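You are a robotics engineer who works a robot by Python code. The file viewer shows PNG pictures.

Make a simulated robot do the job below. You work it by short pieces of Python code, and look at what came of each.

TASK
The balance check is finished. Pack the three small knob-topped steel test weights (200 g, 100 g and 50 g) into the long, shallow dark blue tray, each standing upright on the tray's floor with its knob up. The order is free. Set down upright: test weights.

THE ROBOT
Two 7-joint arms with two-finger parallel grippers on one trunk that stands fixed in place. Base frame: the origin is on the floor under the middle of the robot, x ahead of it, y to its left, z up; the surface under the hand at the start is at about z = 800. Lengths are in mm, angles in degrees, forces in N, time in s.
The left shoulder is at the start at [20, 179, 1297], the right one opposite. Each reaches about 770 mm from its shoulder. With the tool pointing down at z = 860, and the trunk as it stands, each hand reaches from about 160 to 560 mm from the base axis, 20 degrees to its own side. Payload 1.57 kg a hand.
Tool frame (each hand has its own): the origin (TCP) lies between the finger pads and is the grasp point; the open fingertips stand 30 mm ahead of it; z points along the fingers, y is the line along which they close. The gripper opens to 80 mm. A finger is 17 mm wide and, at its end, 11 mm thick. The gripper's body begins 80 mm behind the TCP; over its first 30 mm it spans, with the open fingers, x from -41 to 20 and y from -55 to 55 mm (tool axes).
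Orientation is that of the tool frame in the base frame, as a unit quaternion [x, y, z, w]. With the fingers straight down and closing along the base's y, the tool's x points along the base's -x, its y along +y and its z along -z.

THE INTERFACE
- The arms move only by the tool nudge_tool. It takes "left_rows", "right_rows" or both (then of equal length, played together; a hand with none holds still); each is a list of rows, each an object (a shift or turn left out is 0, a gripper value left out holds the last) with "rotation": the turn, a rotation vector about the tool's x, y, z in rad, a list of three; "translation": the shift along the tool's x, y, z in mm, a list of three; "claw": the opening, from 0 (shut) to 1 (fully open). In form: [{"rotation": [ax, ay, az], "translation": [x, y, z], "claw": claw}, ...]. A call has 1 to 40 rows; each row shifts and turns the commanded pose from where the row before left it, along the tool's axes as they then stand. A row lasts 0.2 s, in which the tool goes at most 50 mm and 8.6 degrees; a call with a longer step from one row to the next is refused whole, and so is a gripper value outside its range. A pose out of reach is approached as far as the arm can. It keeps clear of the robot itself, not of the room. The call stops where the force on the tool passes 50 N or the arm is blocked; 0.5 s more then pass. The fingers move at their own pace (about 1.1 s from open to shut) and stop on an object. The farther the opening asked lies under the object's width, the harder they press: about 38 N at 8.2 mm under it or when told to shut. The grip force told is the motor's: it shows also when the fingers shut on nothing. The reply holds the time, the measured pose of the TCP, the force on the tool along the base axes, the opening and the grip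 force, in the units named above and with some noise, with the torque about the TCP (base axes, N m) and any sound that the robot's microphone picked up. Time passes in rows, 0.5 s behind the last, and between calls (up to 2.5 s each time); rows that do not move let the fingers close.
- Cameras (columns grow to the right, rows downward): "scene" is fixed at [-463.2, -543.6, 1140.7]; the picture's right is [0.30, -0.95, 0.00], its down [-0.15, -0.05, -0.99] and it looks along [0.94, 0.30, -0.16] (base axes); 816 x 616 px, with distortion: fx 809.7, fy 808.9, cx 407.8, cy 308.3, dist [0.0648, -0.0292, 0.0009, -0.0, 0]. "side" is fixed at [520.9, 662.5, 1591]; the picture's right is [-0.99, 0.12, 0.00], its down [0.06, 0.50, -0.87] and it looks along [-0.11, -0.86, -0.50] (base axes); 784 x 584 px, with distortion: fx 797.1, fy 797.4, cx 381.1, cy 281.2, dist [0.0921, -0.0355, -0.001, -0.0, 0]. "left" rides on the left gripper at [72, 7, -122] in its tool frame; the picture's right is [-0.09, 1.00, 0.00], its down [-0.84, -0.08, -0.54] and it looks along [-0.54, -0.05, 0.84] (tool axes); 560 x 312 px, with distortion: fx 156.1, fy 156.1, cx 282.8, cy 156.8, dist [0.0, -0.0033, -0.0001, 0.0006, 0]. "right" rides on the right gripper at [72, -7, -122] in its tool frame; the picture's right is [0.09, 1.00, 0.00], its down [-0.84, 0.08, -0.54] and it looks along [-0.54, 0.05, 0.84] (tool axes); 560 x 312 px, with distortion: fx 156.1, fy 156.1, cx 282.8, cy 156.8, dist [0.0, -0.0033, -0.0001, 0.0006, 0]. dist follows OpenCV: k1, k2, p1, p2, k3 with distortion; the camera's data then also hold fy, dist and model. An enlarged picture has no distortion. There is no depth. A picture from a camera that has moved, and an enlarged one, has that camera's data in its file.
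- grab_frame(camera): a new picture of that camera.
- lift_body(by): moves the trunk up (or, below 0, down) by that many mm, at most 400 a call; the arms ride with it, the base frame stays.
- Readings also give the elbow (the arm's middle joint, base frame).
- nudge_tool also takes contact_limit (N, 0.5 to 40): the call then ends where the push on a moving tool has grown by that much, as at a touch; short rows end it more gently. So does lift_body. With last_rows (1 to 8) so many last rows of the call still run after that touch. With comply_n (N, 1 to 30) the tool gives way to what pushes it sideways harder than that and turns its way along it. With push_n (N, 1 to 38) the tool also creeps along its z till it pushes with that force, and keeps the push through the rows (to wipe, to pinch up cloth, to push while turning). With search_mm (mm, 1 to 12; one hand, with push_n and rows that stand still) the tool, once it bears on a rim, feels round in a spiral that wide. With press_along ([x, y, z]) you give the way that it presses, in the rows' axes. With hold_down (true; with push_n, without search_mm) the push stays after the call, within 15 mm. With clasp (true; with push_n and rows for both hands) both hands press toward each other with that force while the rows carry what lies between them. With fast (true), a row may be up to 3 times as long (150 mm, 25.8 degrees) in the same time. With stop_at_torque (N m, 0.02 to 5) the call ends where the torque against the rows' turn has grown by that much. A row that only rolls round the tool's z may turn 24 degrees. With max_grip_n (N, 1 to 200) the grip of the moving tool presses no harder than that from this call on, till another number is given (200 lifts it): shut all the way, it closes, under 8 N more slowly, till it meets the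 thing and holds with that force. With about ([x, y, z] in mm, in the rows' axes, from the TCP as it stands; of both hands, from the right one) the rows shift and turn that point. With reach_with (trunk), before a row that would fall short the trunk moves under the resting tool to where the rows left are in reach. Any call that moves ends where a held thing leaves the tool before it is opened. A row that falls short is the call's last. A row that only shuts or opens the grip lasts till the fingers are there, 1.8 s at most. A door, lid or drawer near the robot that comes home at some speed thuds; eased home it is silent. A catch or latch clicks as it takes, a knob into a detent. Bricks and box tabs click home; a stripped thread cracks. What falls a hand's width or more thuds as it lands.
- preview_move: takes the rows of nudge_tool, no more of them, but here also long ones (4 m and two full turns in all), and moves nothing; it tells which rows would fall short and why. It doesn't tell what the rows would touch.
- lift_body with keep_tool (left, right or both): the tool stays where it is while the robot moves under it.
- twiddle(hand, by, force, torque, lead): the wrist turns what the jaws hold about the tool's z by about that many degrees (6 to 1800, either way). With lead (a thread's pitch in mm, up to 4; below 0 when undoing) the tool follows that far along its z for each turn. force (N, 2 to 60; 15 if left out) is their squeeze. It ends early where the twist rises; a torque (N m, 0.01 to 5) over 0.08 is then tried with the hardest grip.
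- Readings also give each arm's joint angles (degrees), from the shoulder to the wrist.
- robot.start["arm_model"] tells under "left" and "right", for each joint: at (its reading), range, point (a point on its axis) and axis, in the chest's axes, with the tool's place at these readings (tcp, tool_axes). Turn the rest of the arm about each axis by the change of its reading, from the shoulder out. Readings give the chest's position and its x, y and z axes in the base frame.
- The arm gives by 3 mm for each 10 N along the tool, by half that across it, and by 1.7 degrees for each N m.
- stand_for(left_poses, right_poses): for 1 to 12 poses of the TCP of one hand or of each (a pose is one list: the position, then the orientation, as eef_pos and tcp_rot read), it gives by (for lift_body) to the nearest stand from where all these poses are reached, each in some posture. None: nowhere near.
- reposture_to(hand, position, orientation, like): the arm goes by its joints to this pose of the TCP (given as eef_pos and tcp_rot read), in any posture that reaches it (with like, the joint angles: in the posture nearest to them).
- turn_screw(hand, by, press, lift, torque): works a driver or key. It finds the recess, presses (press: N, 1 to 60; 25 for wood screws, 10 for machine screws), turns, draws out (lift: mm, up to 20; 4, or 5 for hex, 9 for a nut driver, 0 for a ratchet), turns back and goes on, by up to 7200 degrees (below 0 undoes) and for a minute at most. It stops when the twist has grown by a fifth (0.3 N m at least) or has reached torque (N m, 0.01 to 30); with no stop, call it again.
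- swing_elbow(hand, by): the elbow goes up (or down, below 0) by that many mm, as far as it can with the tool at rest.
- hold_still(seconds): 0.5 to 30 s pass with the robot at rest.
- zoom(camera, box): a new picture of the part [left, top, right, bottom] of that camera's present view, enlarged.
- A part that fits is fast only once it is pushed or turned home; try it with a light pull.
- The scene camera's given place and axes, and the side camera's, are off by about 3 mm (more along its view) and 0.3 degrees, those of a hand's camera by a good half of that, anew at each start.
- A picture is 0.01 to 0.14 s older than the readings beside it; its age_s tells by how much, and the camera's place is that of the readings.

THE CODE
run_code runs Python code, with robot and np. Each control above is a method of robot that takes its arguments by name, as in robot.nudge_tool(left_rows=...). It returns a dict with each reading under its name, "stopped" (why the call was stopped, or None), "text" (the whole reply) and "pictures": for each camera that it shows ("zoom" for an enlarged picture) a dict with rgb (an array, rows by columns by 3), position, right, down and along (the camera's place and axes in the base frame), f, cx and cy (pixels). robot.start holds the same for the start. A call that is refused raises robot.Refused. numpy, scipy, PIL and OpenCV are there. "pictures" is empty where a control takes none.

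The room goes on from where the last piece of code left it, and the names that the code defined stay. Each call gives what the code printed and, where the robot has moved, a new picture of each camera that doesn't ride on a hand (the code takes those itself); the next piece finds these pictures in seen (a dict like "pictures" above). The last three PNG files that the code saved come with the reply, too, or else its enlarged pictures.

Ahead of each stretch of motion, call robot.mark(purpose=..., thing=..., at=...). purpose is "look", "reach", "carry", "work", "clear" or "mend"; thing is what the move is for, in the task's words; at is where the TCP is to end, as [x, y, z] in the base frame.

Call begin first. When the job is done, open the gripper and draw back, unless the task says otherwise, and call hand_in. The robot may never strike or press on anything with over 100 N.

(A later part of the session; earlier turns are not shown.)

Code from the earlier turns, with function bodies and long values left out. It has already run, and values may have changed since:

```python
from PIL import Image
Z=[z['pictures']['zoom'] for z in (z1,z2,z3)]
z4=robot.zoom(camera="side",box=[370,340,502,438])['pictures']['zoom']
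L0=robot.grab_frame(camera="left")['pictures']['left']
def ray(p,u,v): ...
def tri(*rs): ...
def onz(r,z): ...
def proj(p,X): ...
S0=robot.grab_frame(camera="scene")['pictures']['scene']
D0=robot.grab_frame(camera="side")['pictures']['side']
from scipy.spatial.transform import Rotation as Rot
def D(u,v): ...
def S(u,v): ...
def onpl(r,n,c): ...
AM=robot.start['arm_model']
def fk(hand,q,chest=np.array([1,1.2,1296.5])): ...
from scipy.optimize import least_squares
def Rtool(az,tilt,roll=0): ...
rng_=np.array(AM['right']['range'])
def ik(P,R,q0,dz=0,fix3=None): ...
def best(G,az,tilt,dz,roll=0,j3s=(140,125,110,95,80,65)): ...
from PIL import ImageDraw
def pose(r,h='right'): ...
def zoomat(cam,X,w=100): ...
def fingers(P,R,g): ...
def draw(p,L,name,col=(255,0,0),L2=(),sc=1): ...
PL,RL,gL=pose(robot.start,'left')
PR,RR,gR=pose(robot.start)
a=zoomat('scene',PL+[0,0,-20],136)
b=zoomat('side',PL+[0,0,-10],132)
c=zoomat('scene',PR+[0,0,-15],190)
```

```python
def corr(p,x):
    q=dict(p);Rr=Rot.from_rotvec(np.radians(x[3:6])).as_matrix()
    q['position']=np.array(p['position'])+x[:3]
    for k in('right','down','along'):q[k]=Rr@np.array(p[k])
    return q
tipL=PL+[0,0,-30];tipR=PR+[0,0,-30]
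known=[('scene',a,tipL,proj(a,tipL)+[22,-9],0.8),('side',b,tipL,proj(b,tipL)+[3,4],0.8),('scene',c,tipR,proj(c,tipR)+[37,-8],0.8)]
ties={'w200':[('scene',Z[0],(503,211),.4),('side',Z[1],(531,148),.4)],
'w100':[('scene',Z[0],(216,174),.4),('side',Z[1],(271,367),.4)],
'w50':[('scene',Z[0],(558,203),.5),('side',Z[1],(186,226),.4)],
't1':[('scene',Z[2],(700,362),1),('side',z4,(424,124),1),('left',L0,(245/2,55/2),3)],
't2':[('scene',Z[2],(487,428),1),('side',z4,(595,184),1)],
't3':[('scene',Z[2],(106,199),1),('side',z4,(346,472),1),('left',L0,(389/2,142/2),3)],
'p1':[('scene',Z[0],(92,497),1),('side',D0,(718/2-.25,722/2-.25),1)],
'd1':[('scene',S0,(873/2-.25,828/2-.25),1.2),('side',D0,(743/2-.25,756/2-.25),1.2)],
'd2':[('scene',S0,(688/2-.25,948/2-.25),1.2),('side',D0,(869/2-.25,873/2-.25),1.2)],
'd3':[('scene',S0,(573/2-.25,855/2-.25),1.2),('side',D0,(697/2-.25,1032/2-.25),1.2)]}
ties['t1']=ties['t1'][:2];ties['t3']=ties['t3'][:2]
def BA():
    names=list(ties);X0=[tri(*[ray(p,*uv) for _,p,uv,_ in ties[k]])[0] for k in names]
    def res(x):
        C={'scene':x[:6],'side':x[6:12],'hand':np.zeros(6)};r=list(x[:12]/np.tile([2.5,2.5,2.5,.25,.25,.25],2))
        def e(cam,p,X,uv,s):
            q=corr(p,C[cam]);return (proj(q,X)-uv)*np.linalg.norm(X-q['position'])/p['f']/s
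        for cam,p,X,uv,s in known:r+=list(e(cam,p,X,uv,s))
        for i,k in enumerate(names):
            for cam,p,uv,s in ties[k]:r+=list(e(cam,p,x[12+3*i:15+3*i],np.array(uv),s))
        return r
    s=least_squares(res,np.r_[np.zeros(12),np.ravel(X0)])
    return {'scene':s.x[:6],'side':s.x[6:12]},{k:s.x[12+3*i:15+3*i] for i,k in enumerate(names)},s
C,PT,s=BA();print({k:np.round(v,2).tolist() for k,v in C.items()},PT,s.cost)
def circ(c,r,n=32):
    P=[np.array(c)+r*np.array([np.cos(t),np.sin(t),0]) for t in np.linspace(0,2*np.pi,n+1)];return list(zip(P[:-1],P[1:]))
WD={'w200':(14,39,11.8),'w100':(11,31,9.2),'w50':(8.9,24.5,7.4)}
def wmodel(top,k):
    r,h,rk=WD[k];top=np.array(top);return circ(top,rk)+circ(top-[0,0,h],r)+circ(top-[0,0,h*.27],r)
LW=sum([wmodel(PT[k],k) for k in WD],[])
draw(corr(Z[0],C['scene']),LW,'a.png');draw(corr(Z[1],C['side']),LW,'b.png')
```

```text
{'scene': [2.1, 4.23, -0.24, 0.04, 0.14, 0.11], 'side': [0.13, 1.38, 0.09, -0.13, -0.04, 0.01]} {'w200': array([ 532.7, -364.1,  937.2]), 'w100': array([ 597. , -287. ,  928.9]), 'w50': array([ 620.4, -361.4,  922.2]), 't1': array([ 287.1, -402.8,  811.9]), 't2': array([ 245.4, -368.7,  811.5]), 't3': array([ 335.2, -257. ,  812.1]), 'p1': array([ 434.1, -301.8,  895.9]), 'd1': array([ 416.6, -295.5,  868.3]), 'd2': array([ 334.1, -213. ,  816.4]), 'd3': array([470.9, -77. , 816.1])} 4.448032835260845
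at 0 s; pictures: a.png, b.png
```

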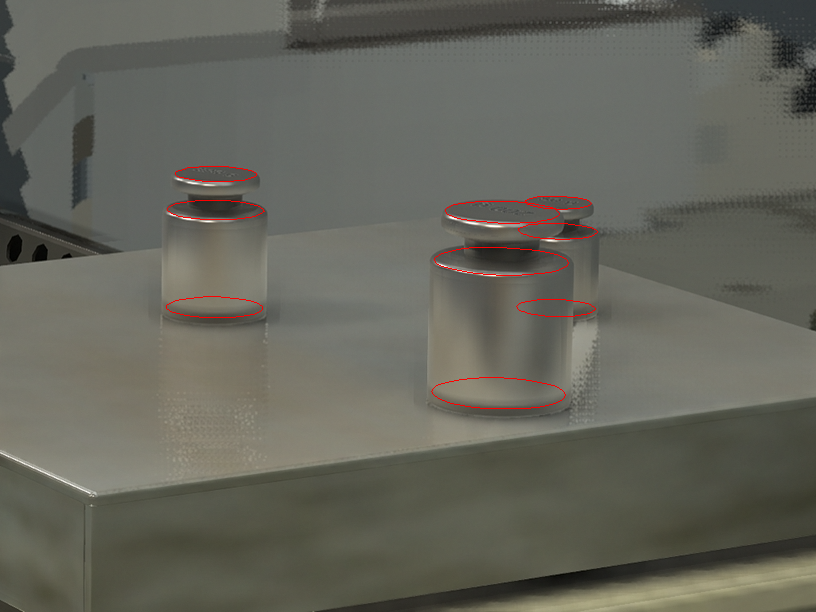

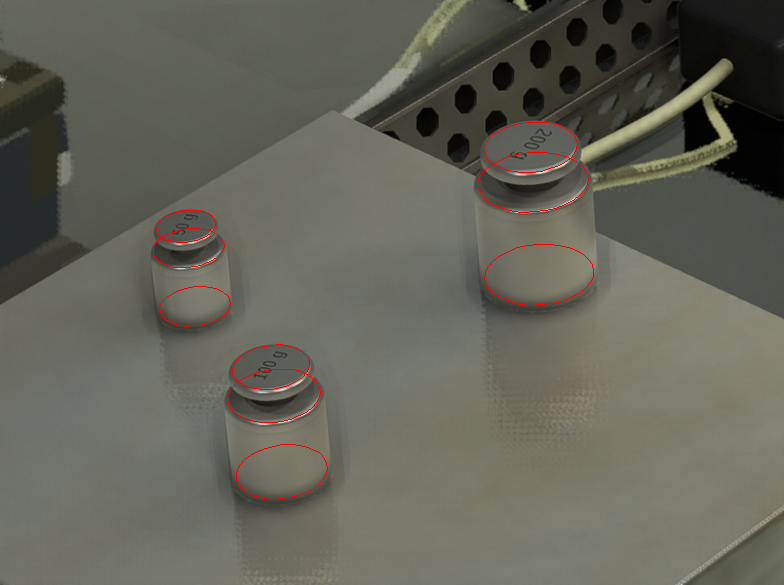

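```python
WD={'w200':(15,40.5,12.4),'w100':(11.9,32.2,9.8),'w50':(9.45,25.5,7.8)}
TC=(PT['t1']+PT['t3'])/2;tu=PT['t3']-PT['t2'];tu[2]=0;print(np.linalg.norm(tu));tu/=np.linalg.norm(tu);tv=np.array([tu[1],-tu[0],0])
print(TC,np.degrees(np.arctan2(tu[1],tu[0])),(PT['t1']-PT['t2'])@tv)
def rect(l,w,z):
    c=[np.array([TC[0],TC[1],z])+a*l/2*tu+b*w/2*tv for a,b in[(1,1),(1,-1),(-1,-1),(-1,1)]];return[(c[i],c[(i+1)%4]) for i in range(4)]
LT=rect(149,59,812)+rect(149,59,798);LT2=rect(141,51,812)+rect(141,51,801.5)
draw(corr(Z[2],C['scene']),LT,'a.png',L2=LT2);draw(corr(z4,C['side']),LT,'b.png',L2=LT2)
draw(L0,LT+LW,'c.png',sc=3)
for dz in (-70,):
  for name,s_,tilt in [('200',44,8),('200',44,12),('100',-47,15),('50',-2,24)]:
    for az in (-39,-25,-10,5):
        G=TC+s_*tu;G[2]=818
        b_=best(G,az,tilt,dz,j3s=(140,130,120,110,100,90))
        print(dz,name,tilt,az,None if b_ is None else (round(b_[0]),b_[1],b_[2]))
```

```text
143.28116464640897
[ 311.1 -329.9  812. ] 51.198036178629856 53.80999247736775
-70 200 8 -39 (2, array([ 98. , -20.7, 140. , 112.8, 113.7,  39.8, 116.9]), array([ 300.2,  -92.3, 1244. ]))
-70 200 8 -25 (4, array([ 98.1, -19.3, 140. , 113.2, 115.2,  41.8, 100.3]), array([ 302.2,  -99. , 1244.5]))
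-70 200 8 -10 (6, array([ 98.2, -17.5, 140. , 113.1, 115.2,  43.8,  83.8]), array([ 304.4, -107.8, 1245.3]))
-70 200 8 5 (7, array([ 98.3, -15.6, 140. , 112.4, 113.7,  45.5,  68.5]), array([ 306.6, -117.3, 1246.4]))
-70 200 12 -39 (0, array([ 97.3, -23. , 140.4, 115.7, 123.6,  39.4, 110.1]), array([ 296.7,  -80.8, 1240. ]))
-70 200 12 -25 (2, array([ 97.1, -21.2, 140. , 116.3, 125.3,  43.1,  93.1]), array([ 299.6,  -89.6, 1239.2]))
-70 200 12 -10 (5, array([ 97.2, -18.4, 140. , 116.1, 124.7,  46.3,  76.1]), array([ 303.5, -103.1, 1240.4]))
-70 200 12 5 (7, array([ 97.5, -15.5, 140. , 115.2, 121.9,  48.8,  60.9]), array([ 306.9, -117.9, 1242.3]))
-70 100 15 -39 (7, array([ 96. ,  -7.3, 140. , 122. , 136.4,  46.2,  82.1]), array([ 312.9, -159.1, 1235.5]))
-70 100 15 -25 (10, array([ 86.9, -13.1, 130. , 121.7, 134.5,  60.1,  78.5]), array([ 308.1, -133.1, 1192.5]))
-70 100 15 -10 (14, array([ 87.2,  -9.4, 130. , 120.5, 131.7,  63.8,  62.5]), array([ 310.7, -152.1, 1194.2]))
-70 100 15 5 (17, array([ 87.9,  -5.6, 130. , 118.4, 127.2,  66.1,  47.7]), array([ 312.1, -171.1, 1197.6]))
-70 50 24 -39 (0, array([ 91. , -22.9, 140. , 125.3, 154.8,  48.9,  84.3]), array([ 296.8,  -81.6, 1209.8]))
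-70 50 24 -25 (5, array([ 90.9, -17.5, 140. , 125.7, 152.7,  56.9,  67.7]), array([ 304.5, -107.7, 1209.2]))
-70 50 24 -10 (7, array([ 91.5, -10.9, 140. , 124.5, 146.9,  62.9,  51.2]), array([ 310.9, -141. , 1212.5]))
-70 50 24 5 (9, array([ 83.4, -13.6, 130. , 121.9, 141.2,  74.9,  47.9]), array([ 305.2, -130.8, 1175.2]))
at 0 s; pictures: a.png, b.png, c.png
```

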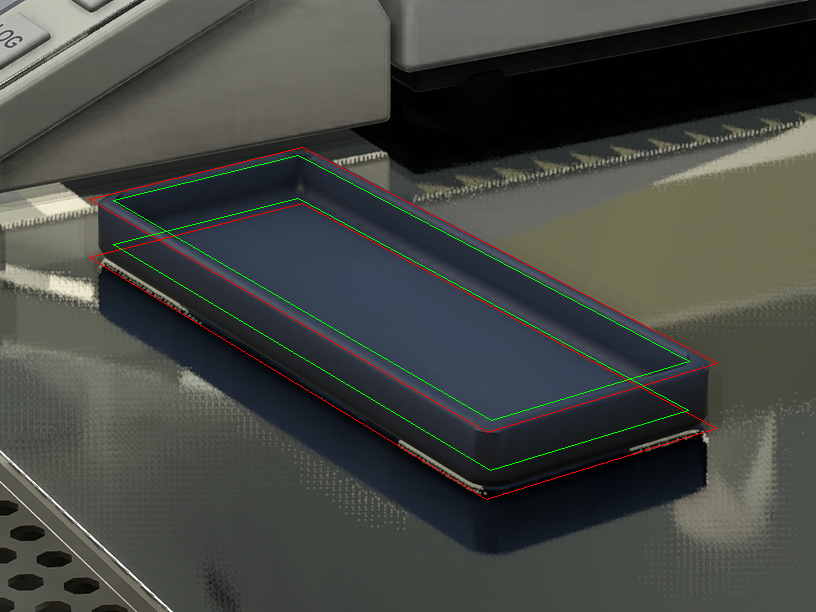

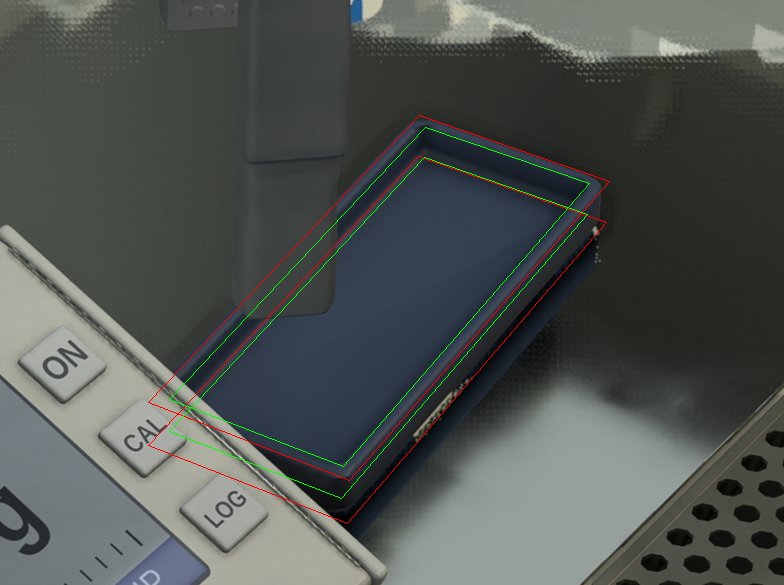

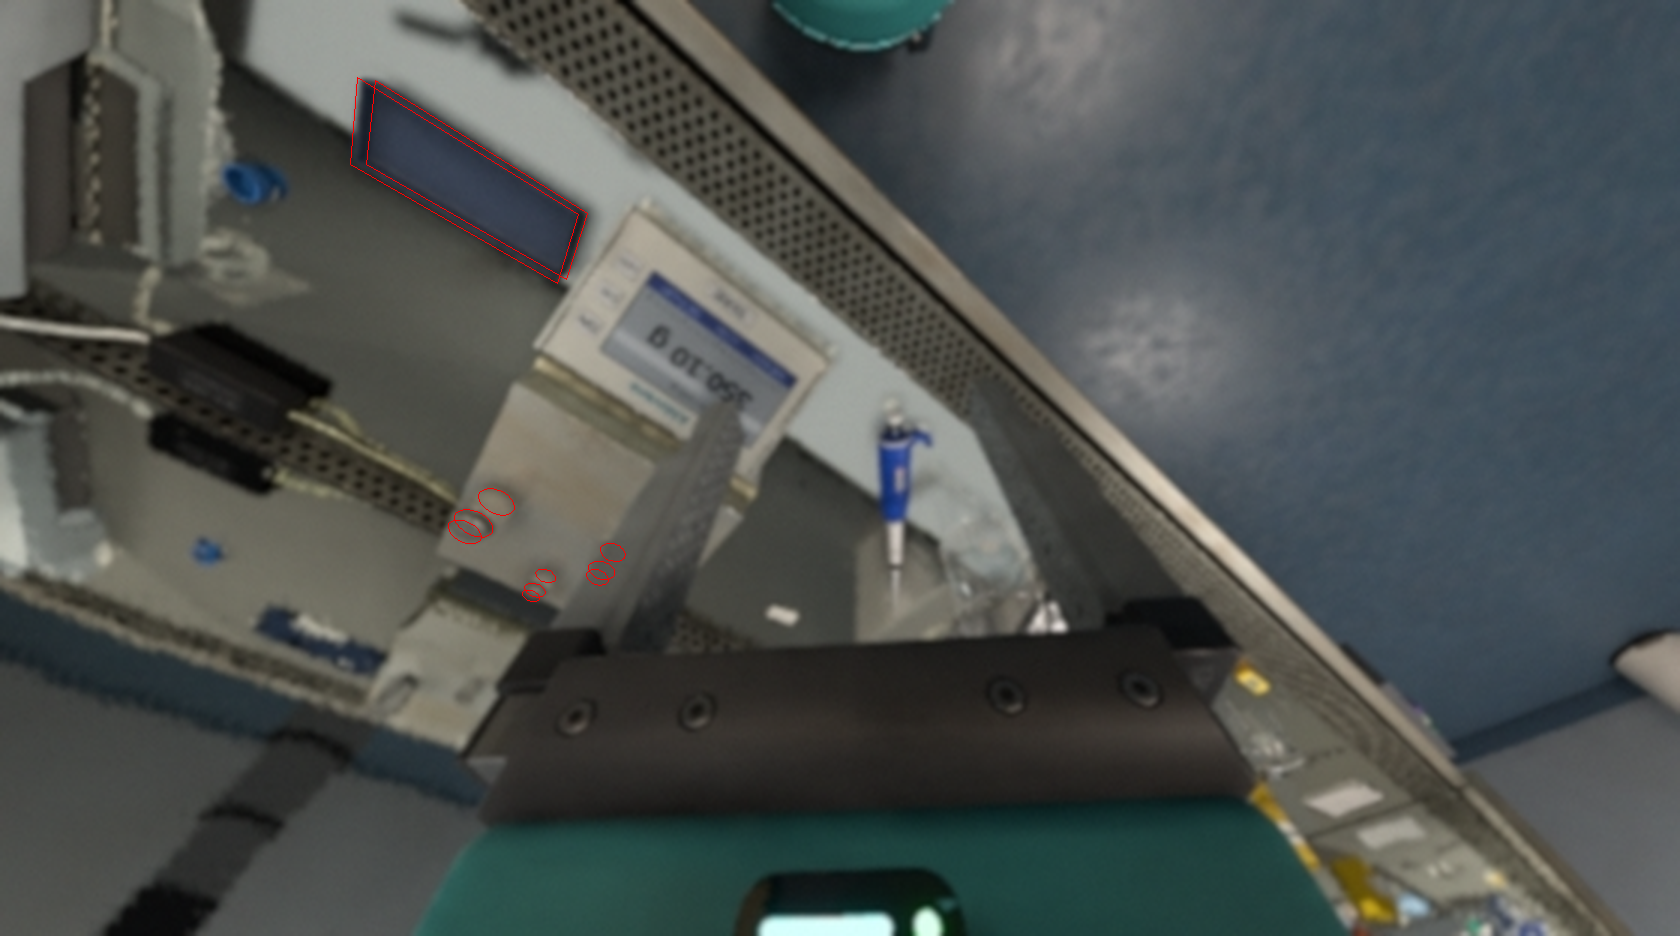

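```python
from scipy.spatial.transform import Slerp
from scipy.interpolate import PchipInterpolator
PAN=896.5;FLOOR=802.3
GR={'w200':dict(t=10,h=21.5,zg=22.4,az=-18,paz=-10,s=45),'w100':dict(t=15,h=18.3,zg=24.8,az=-12,paz=-15,s=-45),'w50':dict(t=24,h=13,zg=24,az=-17,paz=-15,s=-1.5)}
def tcp_for(k,base,az):
    g=GR[k];R=Rtool(az,g['t']);return np.array(base,float)+[0,0,g['h']]-g['zg']*R[:,2],R
def pickpose(k): return tcp_for(k,[PT[k][0],PT[k][1],PAN],GR[k]['az'])
def placepose(k):
    c=TC+GR[k]['s']*tu;return tcp_for(k,[c[0],c[1],FLOOR],GR[k]['paz'])
def torows(P,R,poses):
    rows=[]
    for p,r in poses:
        rows.append({'translation':(R.T@(p-P)).tolist(),'rotation':Rot.from_matrix(R.T@r).as_rotvec().tolist()});P,R=p,r
    return rows
def smooth(way,step=32,rstep=5.5):
    # way: list of (P,R); eased path through them
    Ps=np.array([w[0] for w in way]);Rs=Rot.from_matrix([w[1] for w in way])
    d=np.maximum(np.linalg.norm(np.diff(Ps,axis=0),axis=1)/step,np.degrees((Rs[:-1].inv()*Rs[1:]).magnitude())/rstep)+1e-6
    s=np.r_[0,np.cumsum(d)];f=PchipInterpolator(s,Ps);sl=Slerp(s,Rs)
    n=int(np.ceil(s[-1]))+3;w=np.minimum(1,np.minimum(np.arange(n)+.7,n-np.arange(n)-.4)/2.8);u=np.cumsum(w)/w.sum()*s[-1];u[-1]=s[-1]
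    return [(f(x),sl(x).as_matrix()) for x in u]
up=lambda pr,h:(pr[0]+np.array([0,0,h]),pr[1])
print(robot.stand_for(right_poses=[[*p,*Rot.from_matrix(r).as_quat()] for k in GR for p,r in (pickpose(k),up(pickpose(k),40),placepose(k))]))
seq=[]
for k in GR: seq+=[up(pickpose(k),50),pickpose(k),up(pickpose(k),25),up(placepose(k),50),placepose(k),up(placepose(k),50)]
print(robot.preview_move(right_rows=torows(PR,RR,seq))['text'])
for dz in (-70,-120):
  for k in GR:
    for nm,(p,r) in [('pre',up(pickpose(k),50)),('pick',pickpose(k)),('above',up(placepose(k),45)),('place',placepose(k))]:
        o=[]
        for j3 in (146,135,125,110,90):
            q,e,pts=ik(p,r,np.array([85,10,j3,90,100,60,90.]),dz,j3)
            if e<1 and abs(q[2]-j3)<1:o.append((j3,round(q[1]),pts[3].round().tolist()))
        print(dz,k,nm,o[:1],o[-1:])
```

```text
{'stopped': None, 'text': 'by: None', 'by': None, 'pictures': {}}
every row is in reach
-70 w200 pre [(146, 4, [296.0, -214.0, 1319.0])] [(90, -11, [312.0, -152.0, 1208.0])]
-70 w200 pick [(146, 4, [305.0, -216.0, 1284.0])] [(90, -10, [309.0, -157.0, 1178.0])]
-70 w200 above [(146, -13, [295.0, -129.0, 1316.0])] [(135, -23, [294.0, -84.0, 1275.0])]
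-70 w200 place [(146, -13, [306.0, -129.0, 1271.0])] [(135, -22, [299.0, -87.0, 1233.0])]
-70 w100 pre [(146, -4, [306.0, -176.0, 1291.0])] [(90, -15, [309.0, -131.0, 1207.0])]
-70 w100 pick [(146, -3, [312.0, -180.0, 1257.0])] [(90, -13, [307.0, -138.0, 1179.0])]
-70 w100 above [(146, 12, [281.0, -252.0, 1338.0])] [(110, -21, [293.0, -96.0, 1158.0])]
-70 w100 place [(146, 7, [305.0, -229.0, 1276.0])] [(110, -22, [278.0, -93.0, 1115.0])]
-70 w50 pre [(146, 4, [307.0, -217.0, 1273.0])] [(90, -6, [312.0, -175.0, 1196.0])]
-70 w50 pick [(146, 6, [310.0, -222.0, 1235.0])] [(90, -4, [308.0, -186.0, 1168.0])]
-70 w50 above [(146, -4, [306.0, -173.0, 1292.0])] [(135, -17, [306.0, -112.0, 1240.0])]
-70 w50 place [(146, -7, [313.0, -161.0, 1236.0])] [(135, -18, [303.0, -107.0, 1191.0])]
-120 w200 pre [(146, 4, [285.0, -214.0, 1298.0])] [(90, -11, [312.0, -152.0, 1189.0])]
-120 w200 pick [(146, 4, [296.0, -214.0, 1269.0])] [(90, -11, [312.0, -152.0, 1158.0])]
-120 w200 above [(146, -13, [274.0, -130.0, 1316.0])] [(135, -23, [280.0, -83.0, 1273.0])]
-120 w200 place [(146, -13, [293.0, -129.0, 1271.0])] [(135, -23, [293.0, -84.0, 1230.0])]
-120 w100 pre [(146, -4, [299.0, -175.0, 1269.0])] [(90, -15, [309.0, -130.0, 1185.0])]
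-120 w100 pick [(146, -4, [306.0, -176.0, 1241.0])] [(90, -15, [309.0, -131.0, 1157.0])]
-120 w100 above [(146, 18, [228.0, -283.0, 1354.0])] [(110, -20, [303.0, -102.0, 1167.0])]
-120 w100 place [(146, 12, [277.0, -255.0, 1295.0])] [(110, -21, [295.0, -97.0, 1113.0])]
-120 w50 pre [(146, 4, [301.0, -215.0, 1255.0])] [(90, -7, [314.0, -171.0, 1175.0])]
-120 w50 pick [(146, 4, [307.0, -217.0, 1223.0])] [(90, -6, [312.0, -175.0, 1146.0])]
-120 w50 above [(146, 0, [280.0, -192.0, 1311.0])] [(125, -23, [297.0, -85.0, 1207.0])]
-120 w50 place [(146, -4, [305.0, -175.0, 1249.0])] [(135, -17, [306.0, -113.0, 1196.0])]
at 0 s; pictures: scene, side
```

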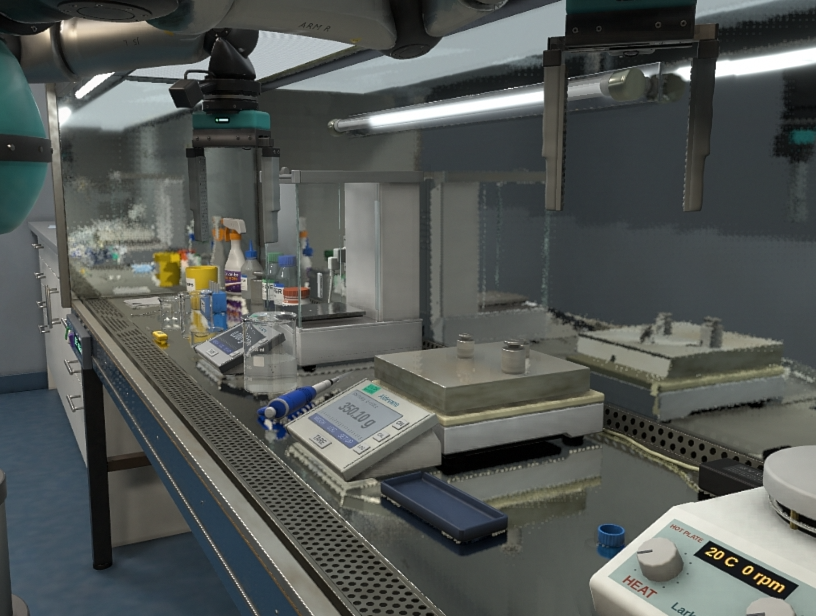

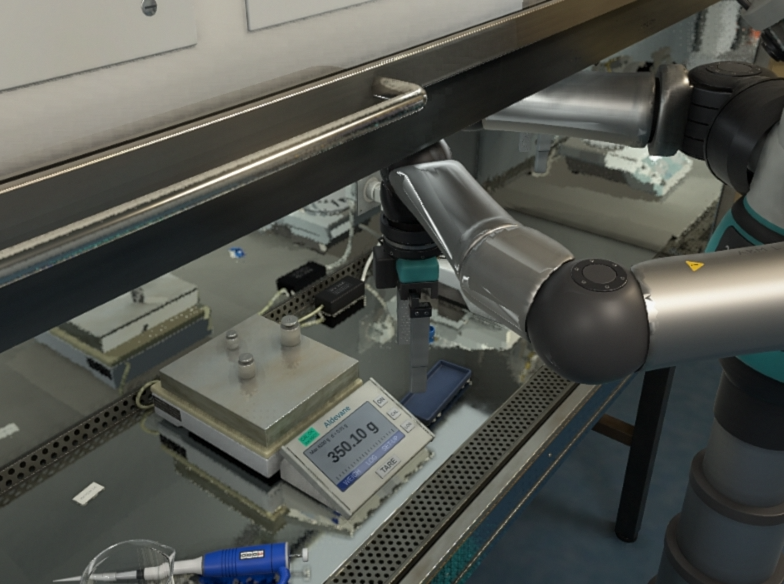

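```python
def elb(p,r,dz):
    o=[]
    for j3 in (146,135,125,110,95,80):
        q,e,pts=ik(p,r,np.array([85,10,j3,90,100,60,60.]),dz,j3)
        if e<1 and abs(q[2]-j3)<1:o.append((q.round().astype(int).tolist(),pts[3].round().astype(int).tolist()))
    return o[:1],o[-1:]
for t,az,paz in [(20,10,30),(20,20,51)]:
    GR['w200']=dict(t=t,h=22,zg=22.4,az=az,paz=paz,s=45);k='w200'
    for nm,(p,r) in [('pre',up(pickpose(k),50)),('pick',pickpose(k)),('above',up(placepose(k),35)),('place',placepose(k))]:
        print(t,az,paz,nm,*elb(p,r,-70))
for k in GR:
    for f in (pickpose,placepose):
        p,r=f(k);print(k,f.__name__,p,robot.stand_for(right_poses=[[*p,*Rot.from_matrix(r).as_quat()]])['by'])
```

```text
20 10 30 pre [([117, 6, 146, 75, 60, 43, 107], [288, -227, 1337])] [([78, -11, 80, 75, 122, 88, 108], [307, -152, 1172])]
20 10 30 pick [([109, 7, 146, 72, 68, 41, 102], [300, -228, 1300])] [([72, -10, 80, 72, 128, 84, 108], [300, -156, 1141])]
20 10 30 above [([111, 1, 146, 120, 114, 49, 24], [301, -198, 1309])] [([92, -18, 125, 120, 121, 75, 39], [305, -108, 1221])]
20 10 30 place [([103, 0, 146, 116, 119, 52, 24], [310, -191, 1268])] [([85, -18, 125, 116, 127, 75, 40], [302, -108, 1187])]
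20 20 51 pre [([116, 9, 146, 71, 59, 47, 98], [288, -238, 1331])] [([79, -8, 80, 71, 123, 91, 99], [309, -166, 1173])]
20 20 51 pick [([108, 9, 146, 69, 66, 45, 93], [299, -239, 1294])] [([72, -7, 80, 69, 129, 87, 99], [301, -171, 1143])]
20 20 51 above [([112, 5, 146, 113, 98, 48, 15], [298, -220, 1311])] [([52, -23, 80, 113, 140, 112, 48], [243, -91, 1057])]
20 20 51 place [([104, 4, 146, 109, 104, 51, 14], [308, -214, 1272])] [([47, -22, 80, 109, 146, 108, 51], [228, -93, 1038])]
w200 pickpose [ 525.5 -366.7  939.5] -100.0
w200 placepose [ 334.5 -300.8  845.3] 0.0
w100 pickpose [ 590.7 -285.7  938.8] -100.0
w100 placepose [ 276.7 -363.3  844.6] 0.0
w50 pickpose [ 611.1 -358.5  931.4] -200.0
w50 placepose [ 300.7 -328.5  837.2] 0.0
at 0 s; pictures: scene, side
```

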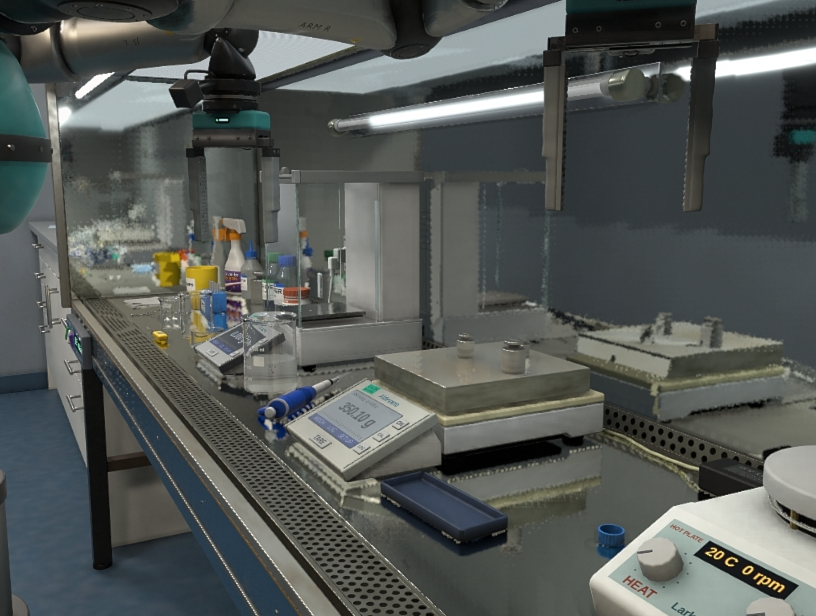

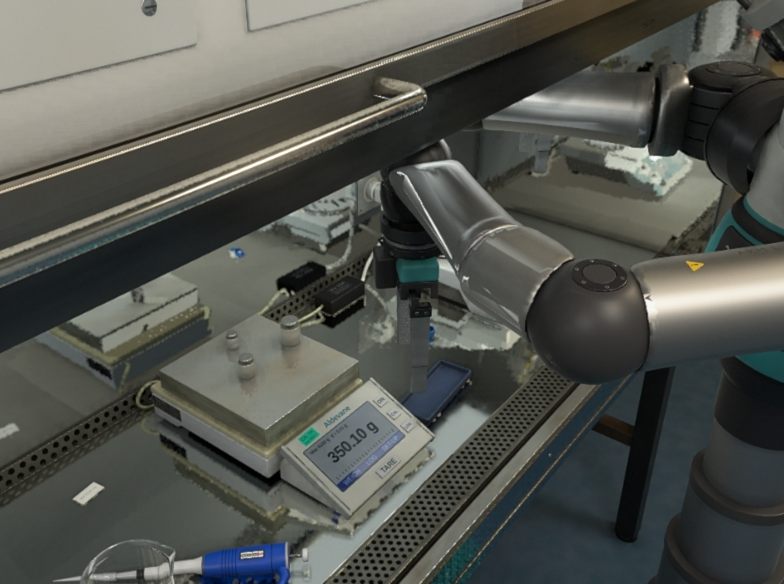

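```python
GR['w200']=dict(t=20,h=22,zg=22.4,az=20,paz=45,s=45)
GR['w100']=dict(t=18,h=18.5,zg=25,az=-5,paz=5,s=-45)
GR['w50']=dict(t=26,h=13,zg=24,az=-17,paz=-12,s=-1.5)
robot.mark(purpose="reach",thing="200 g test weight",at=pickpose('w200')[0].round().tolist())
r=robot.lift_body(by=-100);print(r['text'])
PR,RR,_=pose(r);PL,RL,_=pose(r,'left')
seq=[]
for k in GR: seq+=[up(pickpose(k),50),pickpose(k),up(pickpose(k),25),up(placepose(k),40),placepose(k),up(placepose(k),40)]
print(robot.preview_move(right_rows=torows(PR,RR,seq))['text'])
```

```text
time: 1.8
left_eef_pos: [397.0, -54.0, 997.1]
left_tcp_rot: [0.0, 1.0, 0.0, 0.0]
left_wrist_force: [-0.7, -0.2, -0.6]
left_wrist_torque: [0.0, 0.0, -0.01]
left_finger_gap: 79.8
left_grip_force: 0.0
left_joint angles: [85.7, 9.8, -83.1, 87.6, -94.5, 96.0, -102.6]
left_elbow: [310.0, 200.3, 1178.7]
right_eef_pos: [128.5, -509.3, 1047.5]
right_tcp_rot: [0.0, 1.0, 0.0, 0.0]
right_wrist_force: [-0.2, 0.4, 0.1]
right_wrist_torque: [0.01, -0.02, -0.01]
right_finger_gap: 80.0
right_grip_force: 0.1
right_joint angles: [88.0, 18.5, 77.4, 114.3, 86.2, 102.9, 46.9]
right_elbow: [292.3, -299.0, 1195.3]
trunk travel left (down, up): [-250.0, 320.0]
chest position: [-0.2, -0.9, 1197.9]
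chest axes: [[1.0, 0.0, 0.0001], [0.0, 1.0, 0.0], [-0.0001, 0.0, 1.0]]
every row is in reach
at 2 s; pictures: scene, side
```

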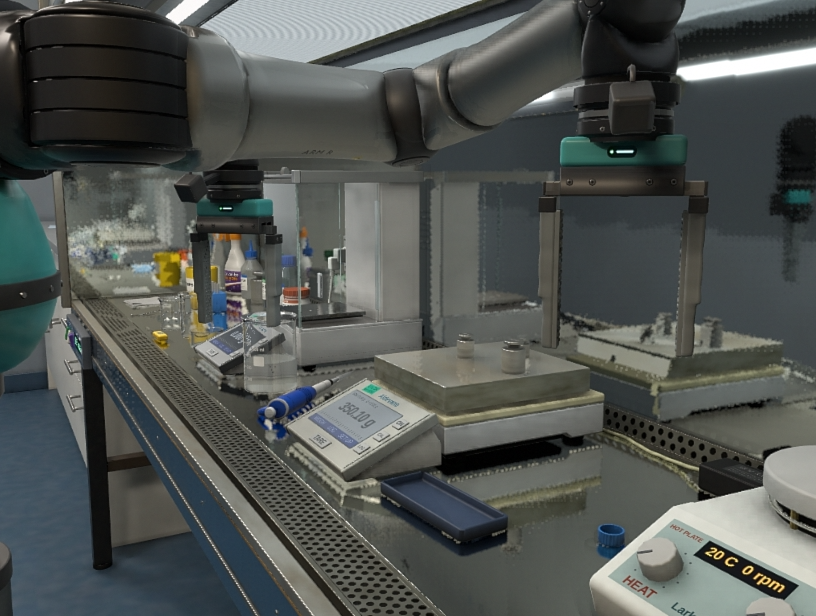

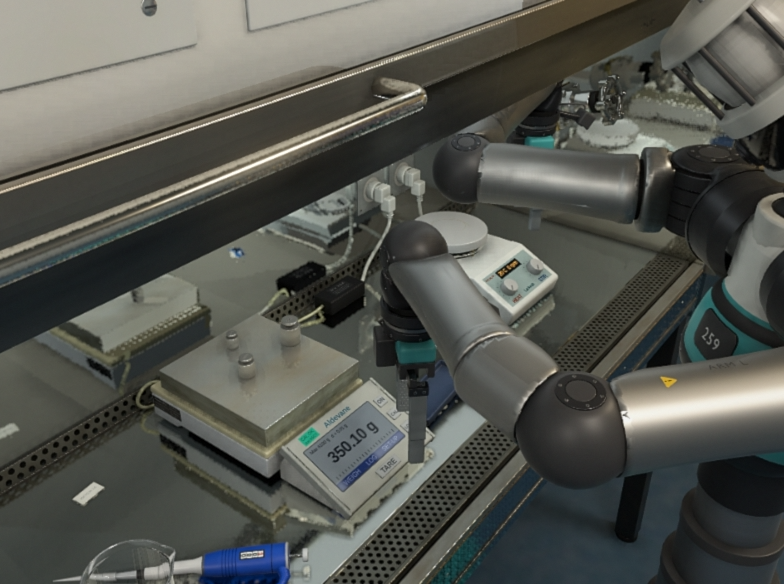

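```python
back=lambda pr,d:(pr[0]-d*pr[1][:,2],pr[1])
def brief(r):
    print({k:r[k] for k in ('stopped','time','right_eef_pos','right_tcp_rot','right_wrist_force','right_finger_gap','right_grip_force','right_joint angles','right_elbow','chest position')})
    for l in r['text'].split('\n'):
        if not l.startswith(('left_','right_','time','trunk','chest')):print('>>',l)
CMD=(np.array([129.3,-508.6,1047.0]),RR)
pre=back(pickpose('w200'),45)
poses=smooth([CMD,pre]);rows=torows(*CMD,poses);n=len(rows)
for i,row in enumerate(rows):
    if i>=n-8 and i<n-2: row['claw']=1-(i-(n-9))/6*(1-50/80)
sfrac=np.array([np.linalg.norm(p-CMD[0]) for p,_ in poses]);sfrac/=sfrac[-1]
lrows=torows(PL,RL,[(PL+f*np.array([-97,190,0]),RL) for f in sfrac])
print(n,robot.preview_move(right_rows=rows,left_rows=lrows)['text'])
robot.mark(purpose="reach",thing="200 g test weight",at=pickpose('w200')[0].round().tolist())
r=robot.nudge_tool(right_rows=rows,left_rows=lrows);print(r['text']);CMD=pre;print(pre[0],Rot.from_matrix(pre[1]).as_quat().round(4).tolist())
def look(X,w=100,L=(),hw=130):
    global A_,B_,H_
    P,R,g=pose(r);F=fingers(P,R,g)
    A_=zoomat('scene',X,int(w*1.36));B_=zoomat('side',X,int(w*1.32));H_=zoomat('right',X,hw)
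    draw(corr(A_,C['scene']),F,'a.png',L2=L);draw(corr(B_,C['side']),F,'b.png',L2=L);draw(H_,F,'c.png',L2=L)
LW=sum([wmodel(PT[k],k) for k in WD],[])
look(PT['w200']+[0,0,5],L=LW,hw=200)
```

```text
16 every row is in reach
time: 5.3
left_eef_pos: [299.4, 135.2, 995.7]
left_tcp_rot: [0.0, 1.0, -0.001, 0.0]
left_wrist_force: [0.0, 0.2, -0.4]
left_wrist_torque: [0.02, 0.03, 0.01]
left_finger_gap: 79.8
left_grip_force: 0.0
left_joint angles: [81.6, 52.2, -79.6, 131.4, -91.4, 96.2, -101.4]
left_elbow: [218.5, 392.0, 1176.8]
right_eef_pos: [510.4, -370.9, 979.4]
right_tcp_rot: [-0.172, 0.97, 0.03, 0.169]
right_wrist_force: [-0.1, -0.1, 0.3]
right_wrist_torque: [0.0, 0.0, 0.0]
right_finger_gap: 50.1
right_grip_force: 0.0
right_joint angles: [90.7, -9.0, 95.8, 75.8, 107.8, 83.9, 91.3]
right_elbow: [314.5, -160.8, 1202.5]
left joints allow a turn about the tool's z of: [70.0, -270.0]
right joints allow a turn about the tool's z of: [80.0, -290.0]
trunk travel left (down, up): [-250.0, 320.0]
chest position: [-0.9, -0.9, 1201.6]
chest axes: [[1.0, 0.0, 0.0], [0.0, 1.0, 0.0], [0.0, 0.0, 1.0]]
[ 511.  -371.9  981.8] [-0.171, 0.9698, 0.0302, 0.171]
at 5 s; pictures: scene, side, a.png, b.png, c.png
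```

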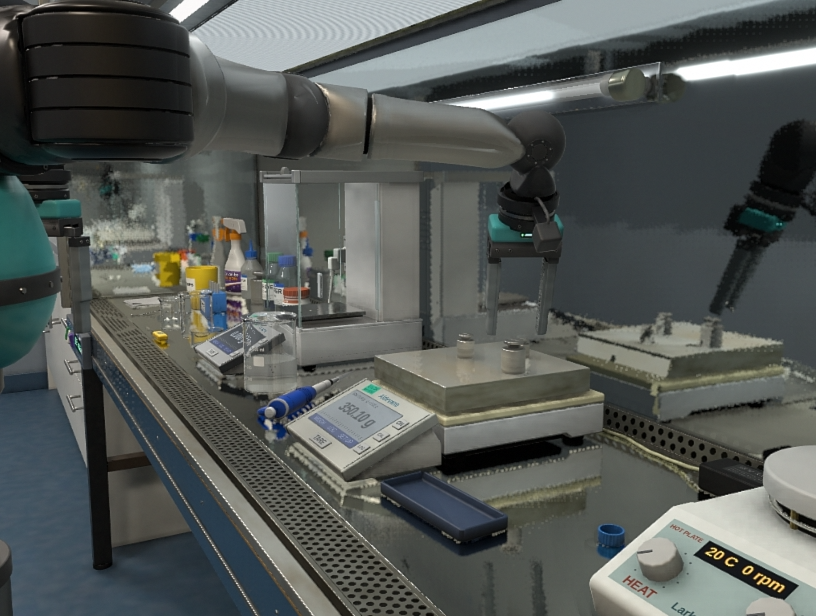

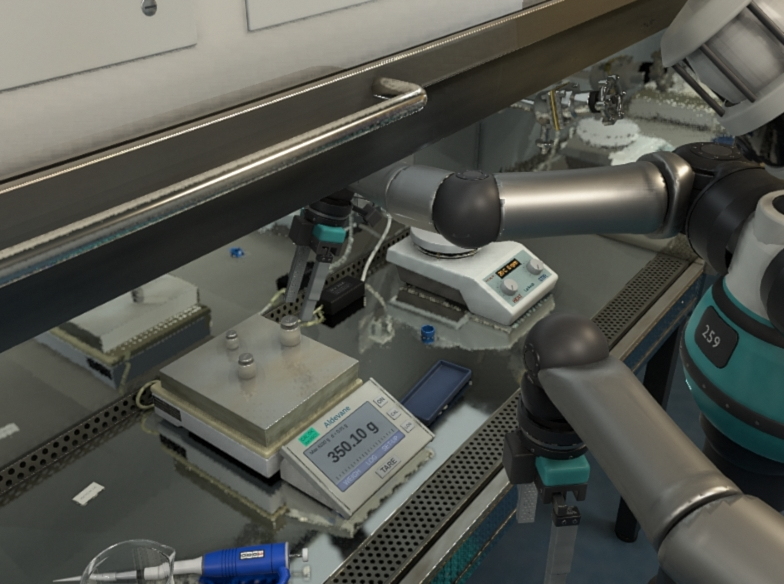

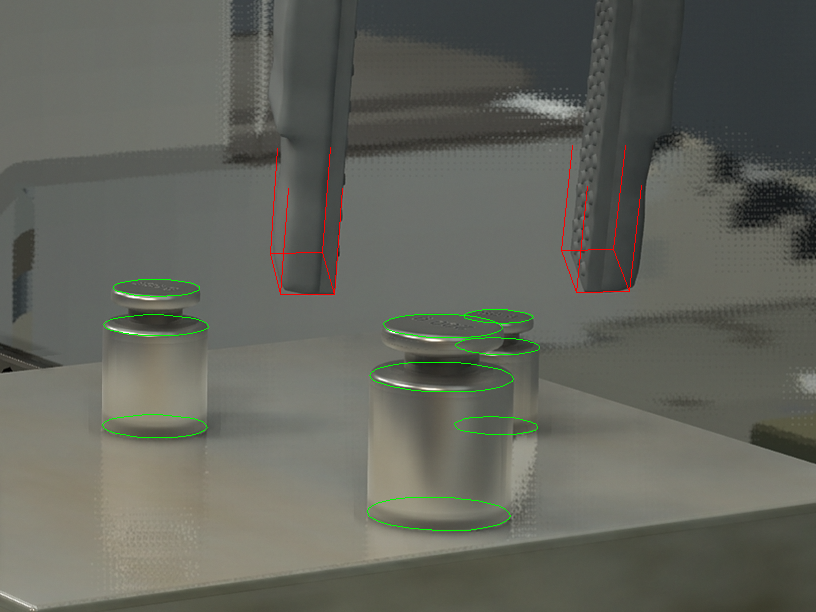

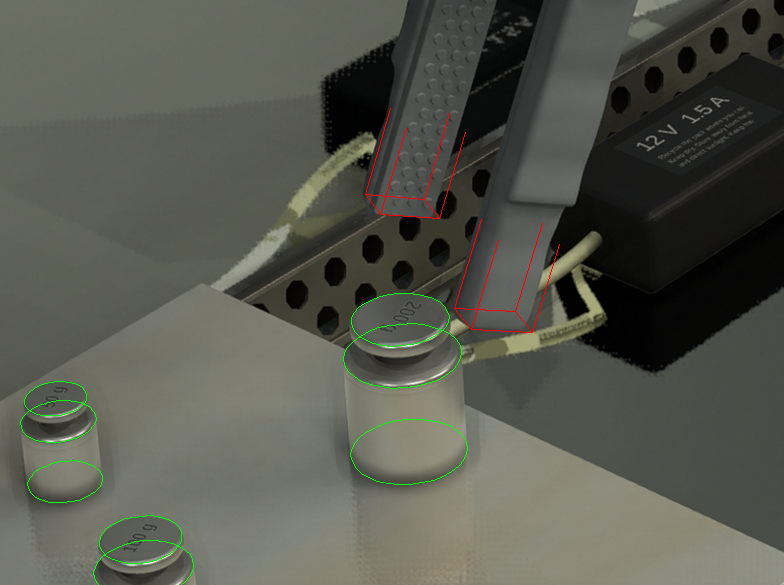

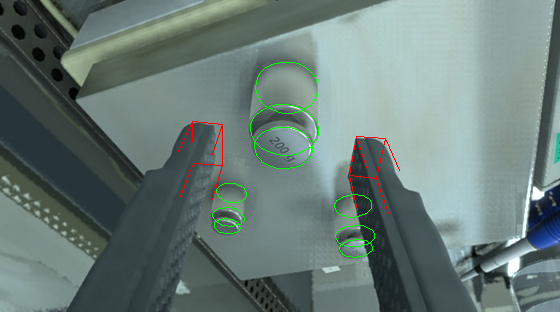

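```python
CMD=(np.array([510.8,-371.4,979.9]),pre[1])
def go(poses,claws=None,**kw):
    global CMD,r
    rows=torows(*CMD,poses)
    for i,c_ in (claws or {}).items(): rows[i]['claw']=c_/80
    r=robot.nudge_tool(right_rows=rows,**kw);CMD=poses[-1];brief(r);print('cmd',CMD[0]);return r
def line(a,b,fr): return [(a[0]+f*(b[0]-a[0]),b[1]) for f in fr]
pk=pickpose('w200')
go(line(CMD,pk,[.25,.55,.8,.94,1]))
look(PT['w200']+[0,0,-10],L=LW,hw=200)
```

```text
{'stopped': None, 'time': 6.9, 'right_eef_pos': [524.8, -367.3, 941.5], 'right_tcp_rot': [-0.171, 0.97, 0.031, 0.17], 'right_wrist_force': [0.8, 0.5, -0.4], 'right_finger_gap': 50.1, 'right_grip_force': 0.1, 'right_joint angles': [86.8, -7.5, 98.0, 70.1, 110.2, 79.2, 93.7], 'right_elbow': [311.8, -169.6, 1180.2], 'chest position': [-0.9, -0.9, 1201.6]}
>> right joints allow a turn about the tool's z of: [80.0, -290.0]
cmd [ 525.5 -366.7  939.5]
at 7 s; pictures: scene, side, a.png, b.png, c.png
```

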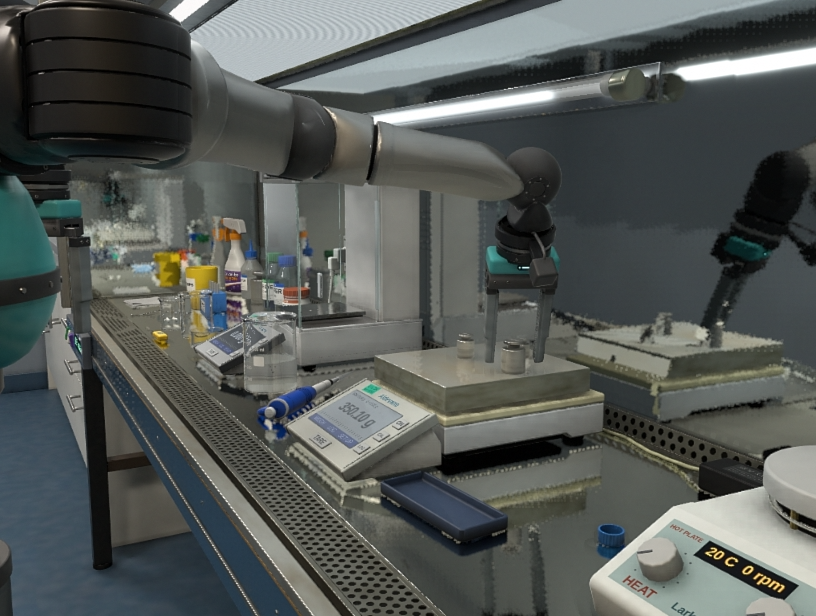

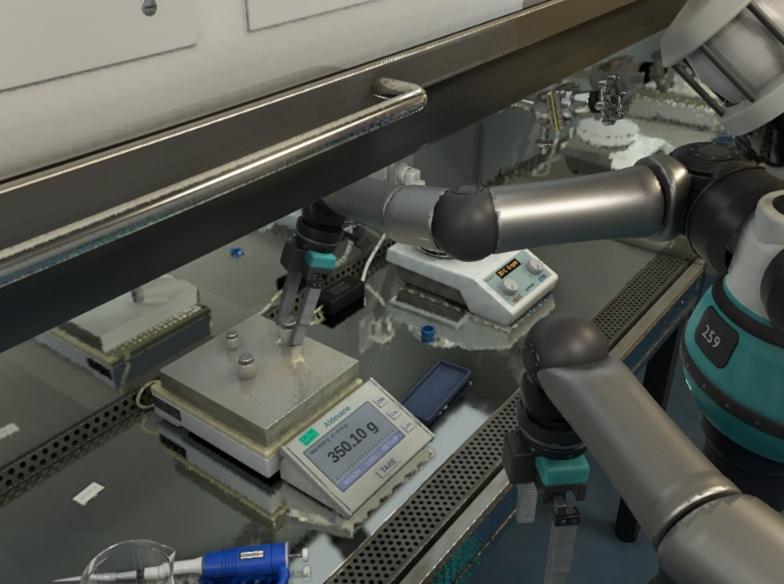

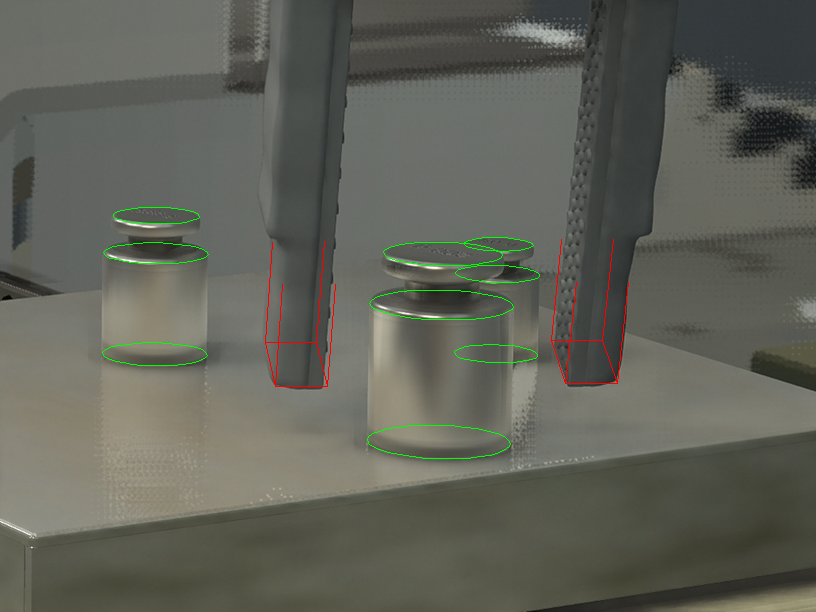

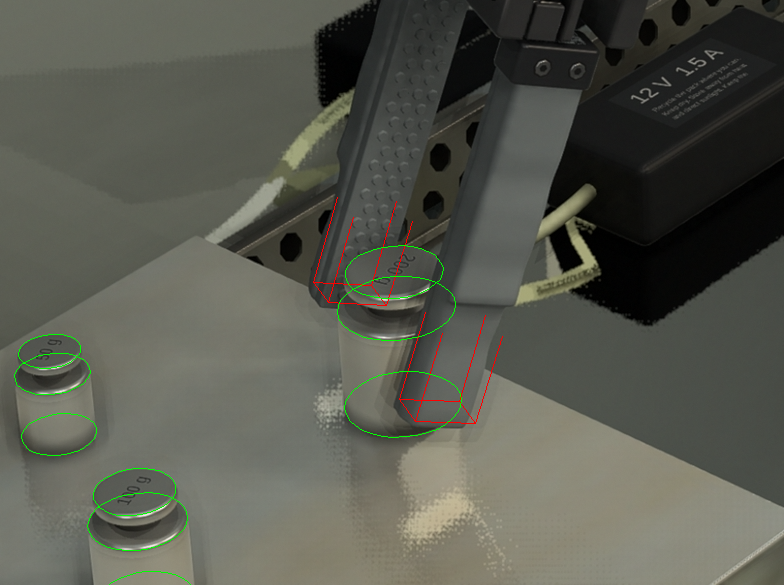

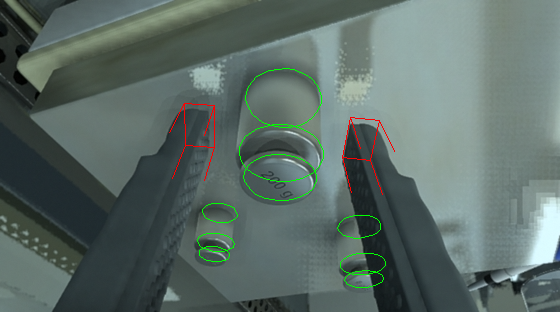

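```python
go([CMD],{0:0},max_grip_n=20)
def via(k,xy,basez,az): return tcp_for(k,[xy[0],xy[1],basez],az)
k='w200'
way=[CMD,via(k,(531,-366),PAN+16,20),via(k,(480,-392),PAN+22,25),via(k,(400,-362),872,36),via(k,(345,-303),832,44),up(placepose(k),14)]
poses=smooth(way,step=24);print(len(poses),robot.preview_move(right_rows=torows(*CMD,poses))['text'])
look(PT['w200']+[0,0,-10],L=LW,hw=200)
```

```text
{'stopped': None, 'time': 8.3, 'right_eef_pos': [524.8, -367.3, 941.8], 'right_tcp_rot': [-0.171, 0.97, 0.031, 0.17], 'right_wrist_force': [0.0, -0.3, 0.2], 'right_finger_gap': 29.3, 'right_grip_force': 17.9, 'right_joint angles': [86.8, -7.5, 97.9, 70.1, 110.2, 79.3, 93.7], 'right_elbow': [311.8, -169.6, 1180.2], 'chest position': [-0.9, -0.9, 1201.5]}
>> right joints allow a turn about the tool's z of: [80.0, -290.0]
cmd [ 525.5 -366.7  939.5]
15 every row is in reach
at 8 s; pictures: scene, side, a.png, b.png, c.png
```

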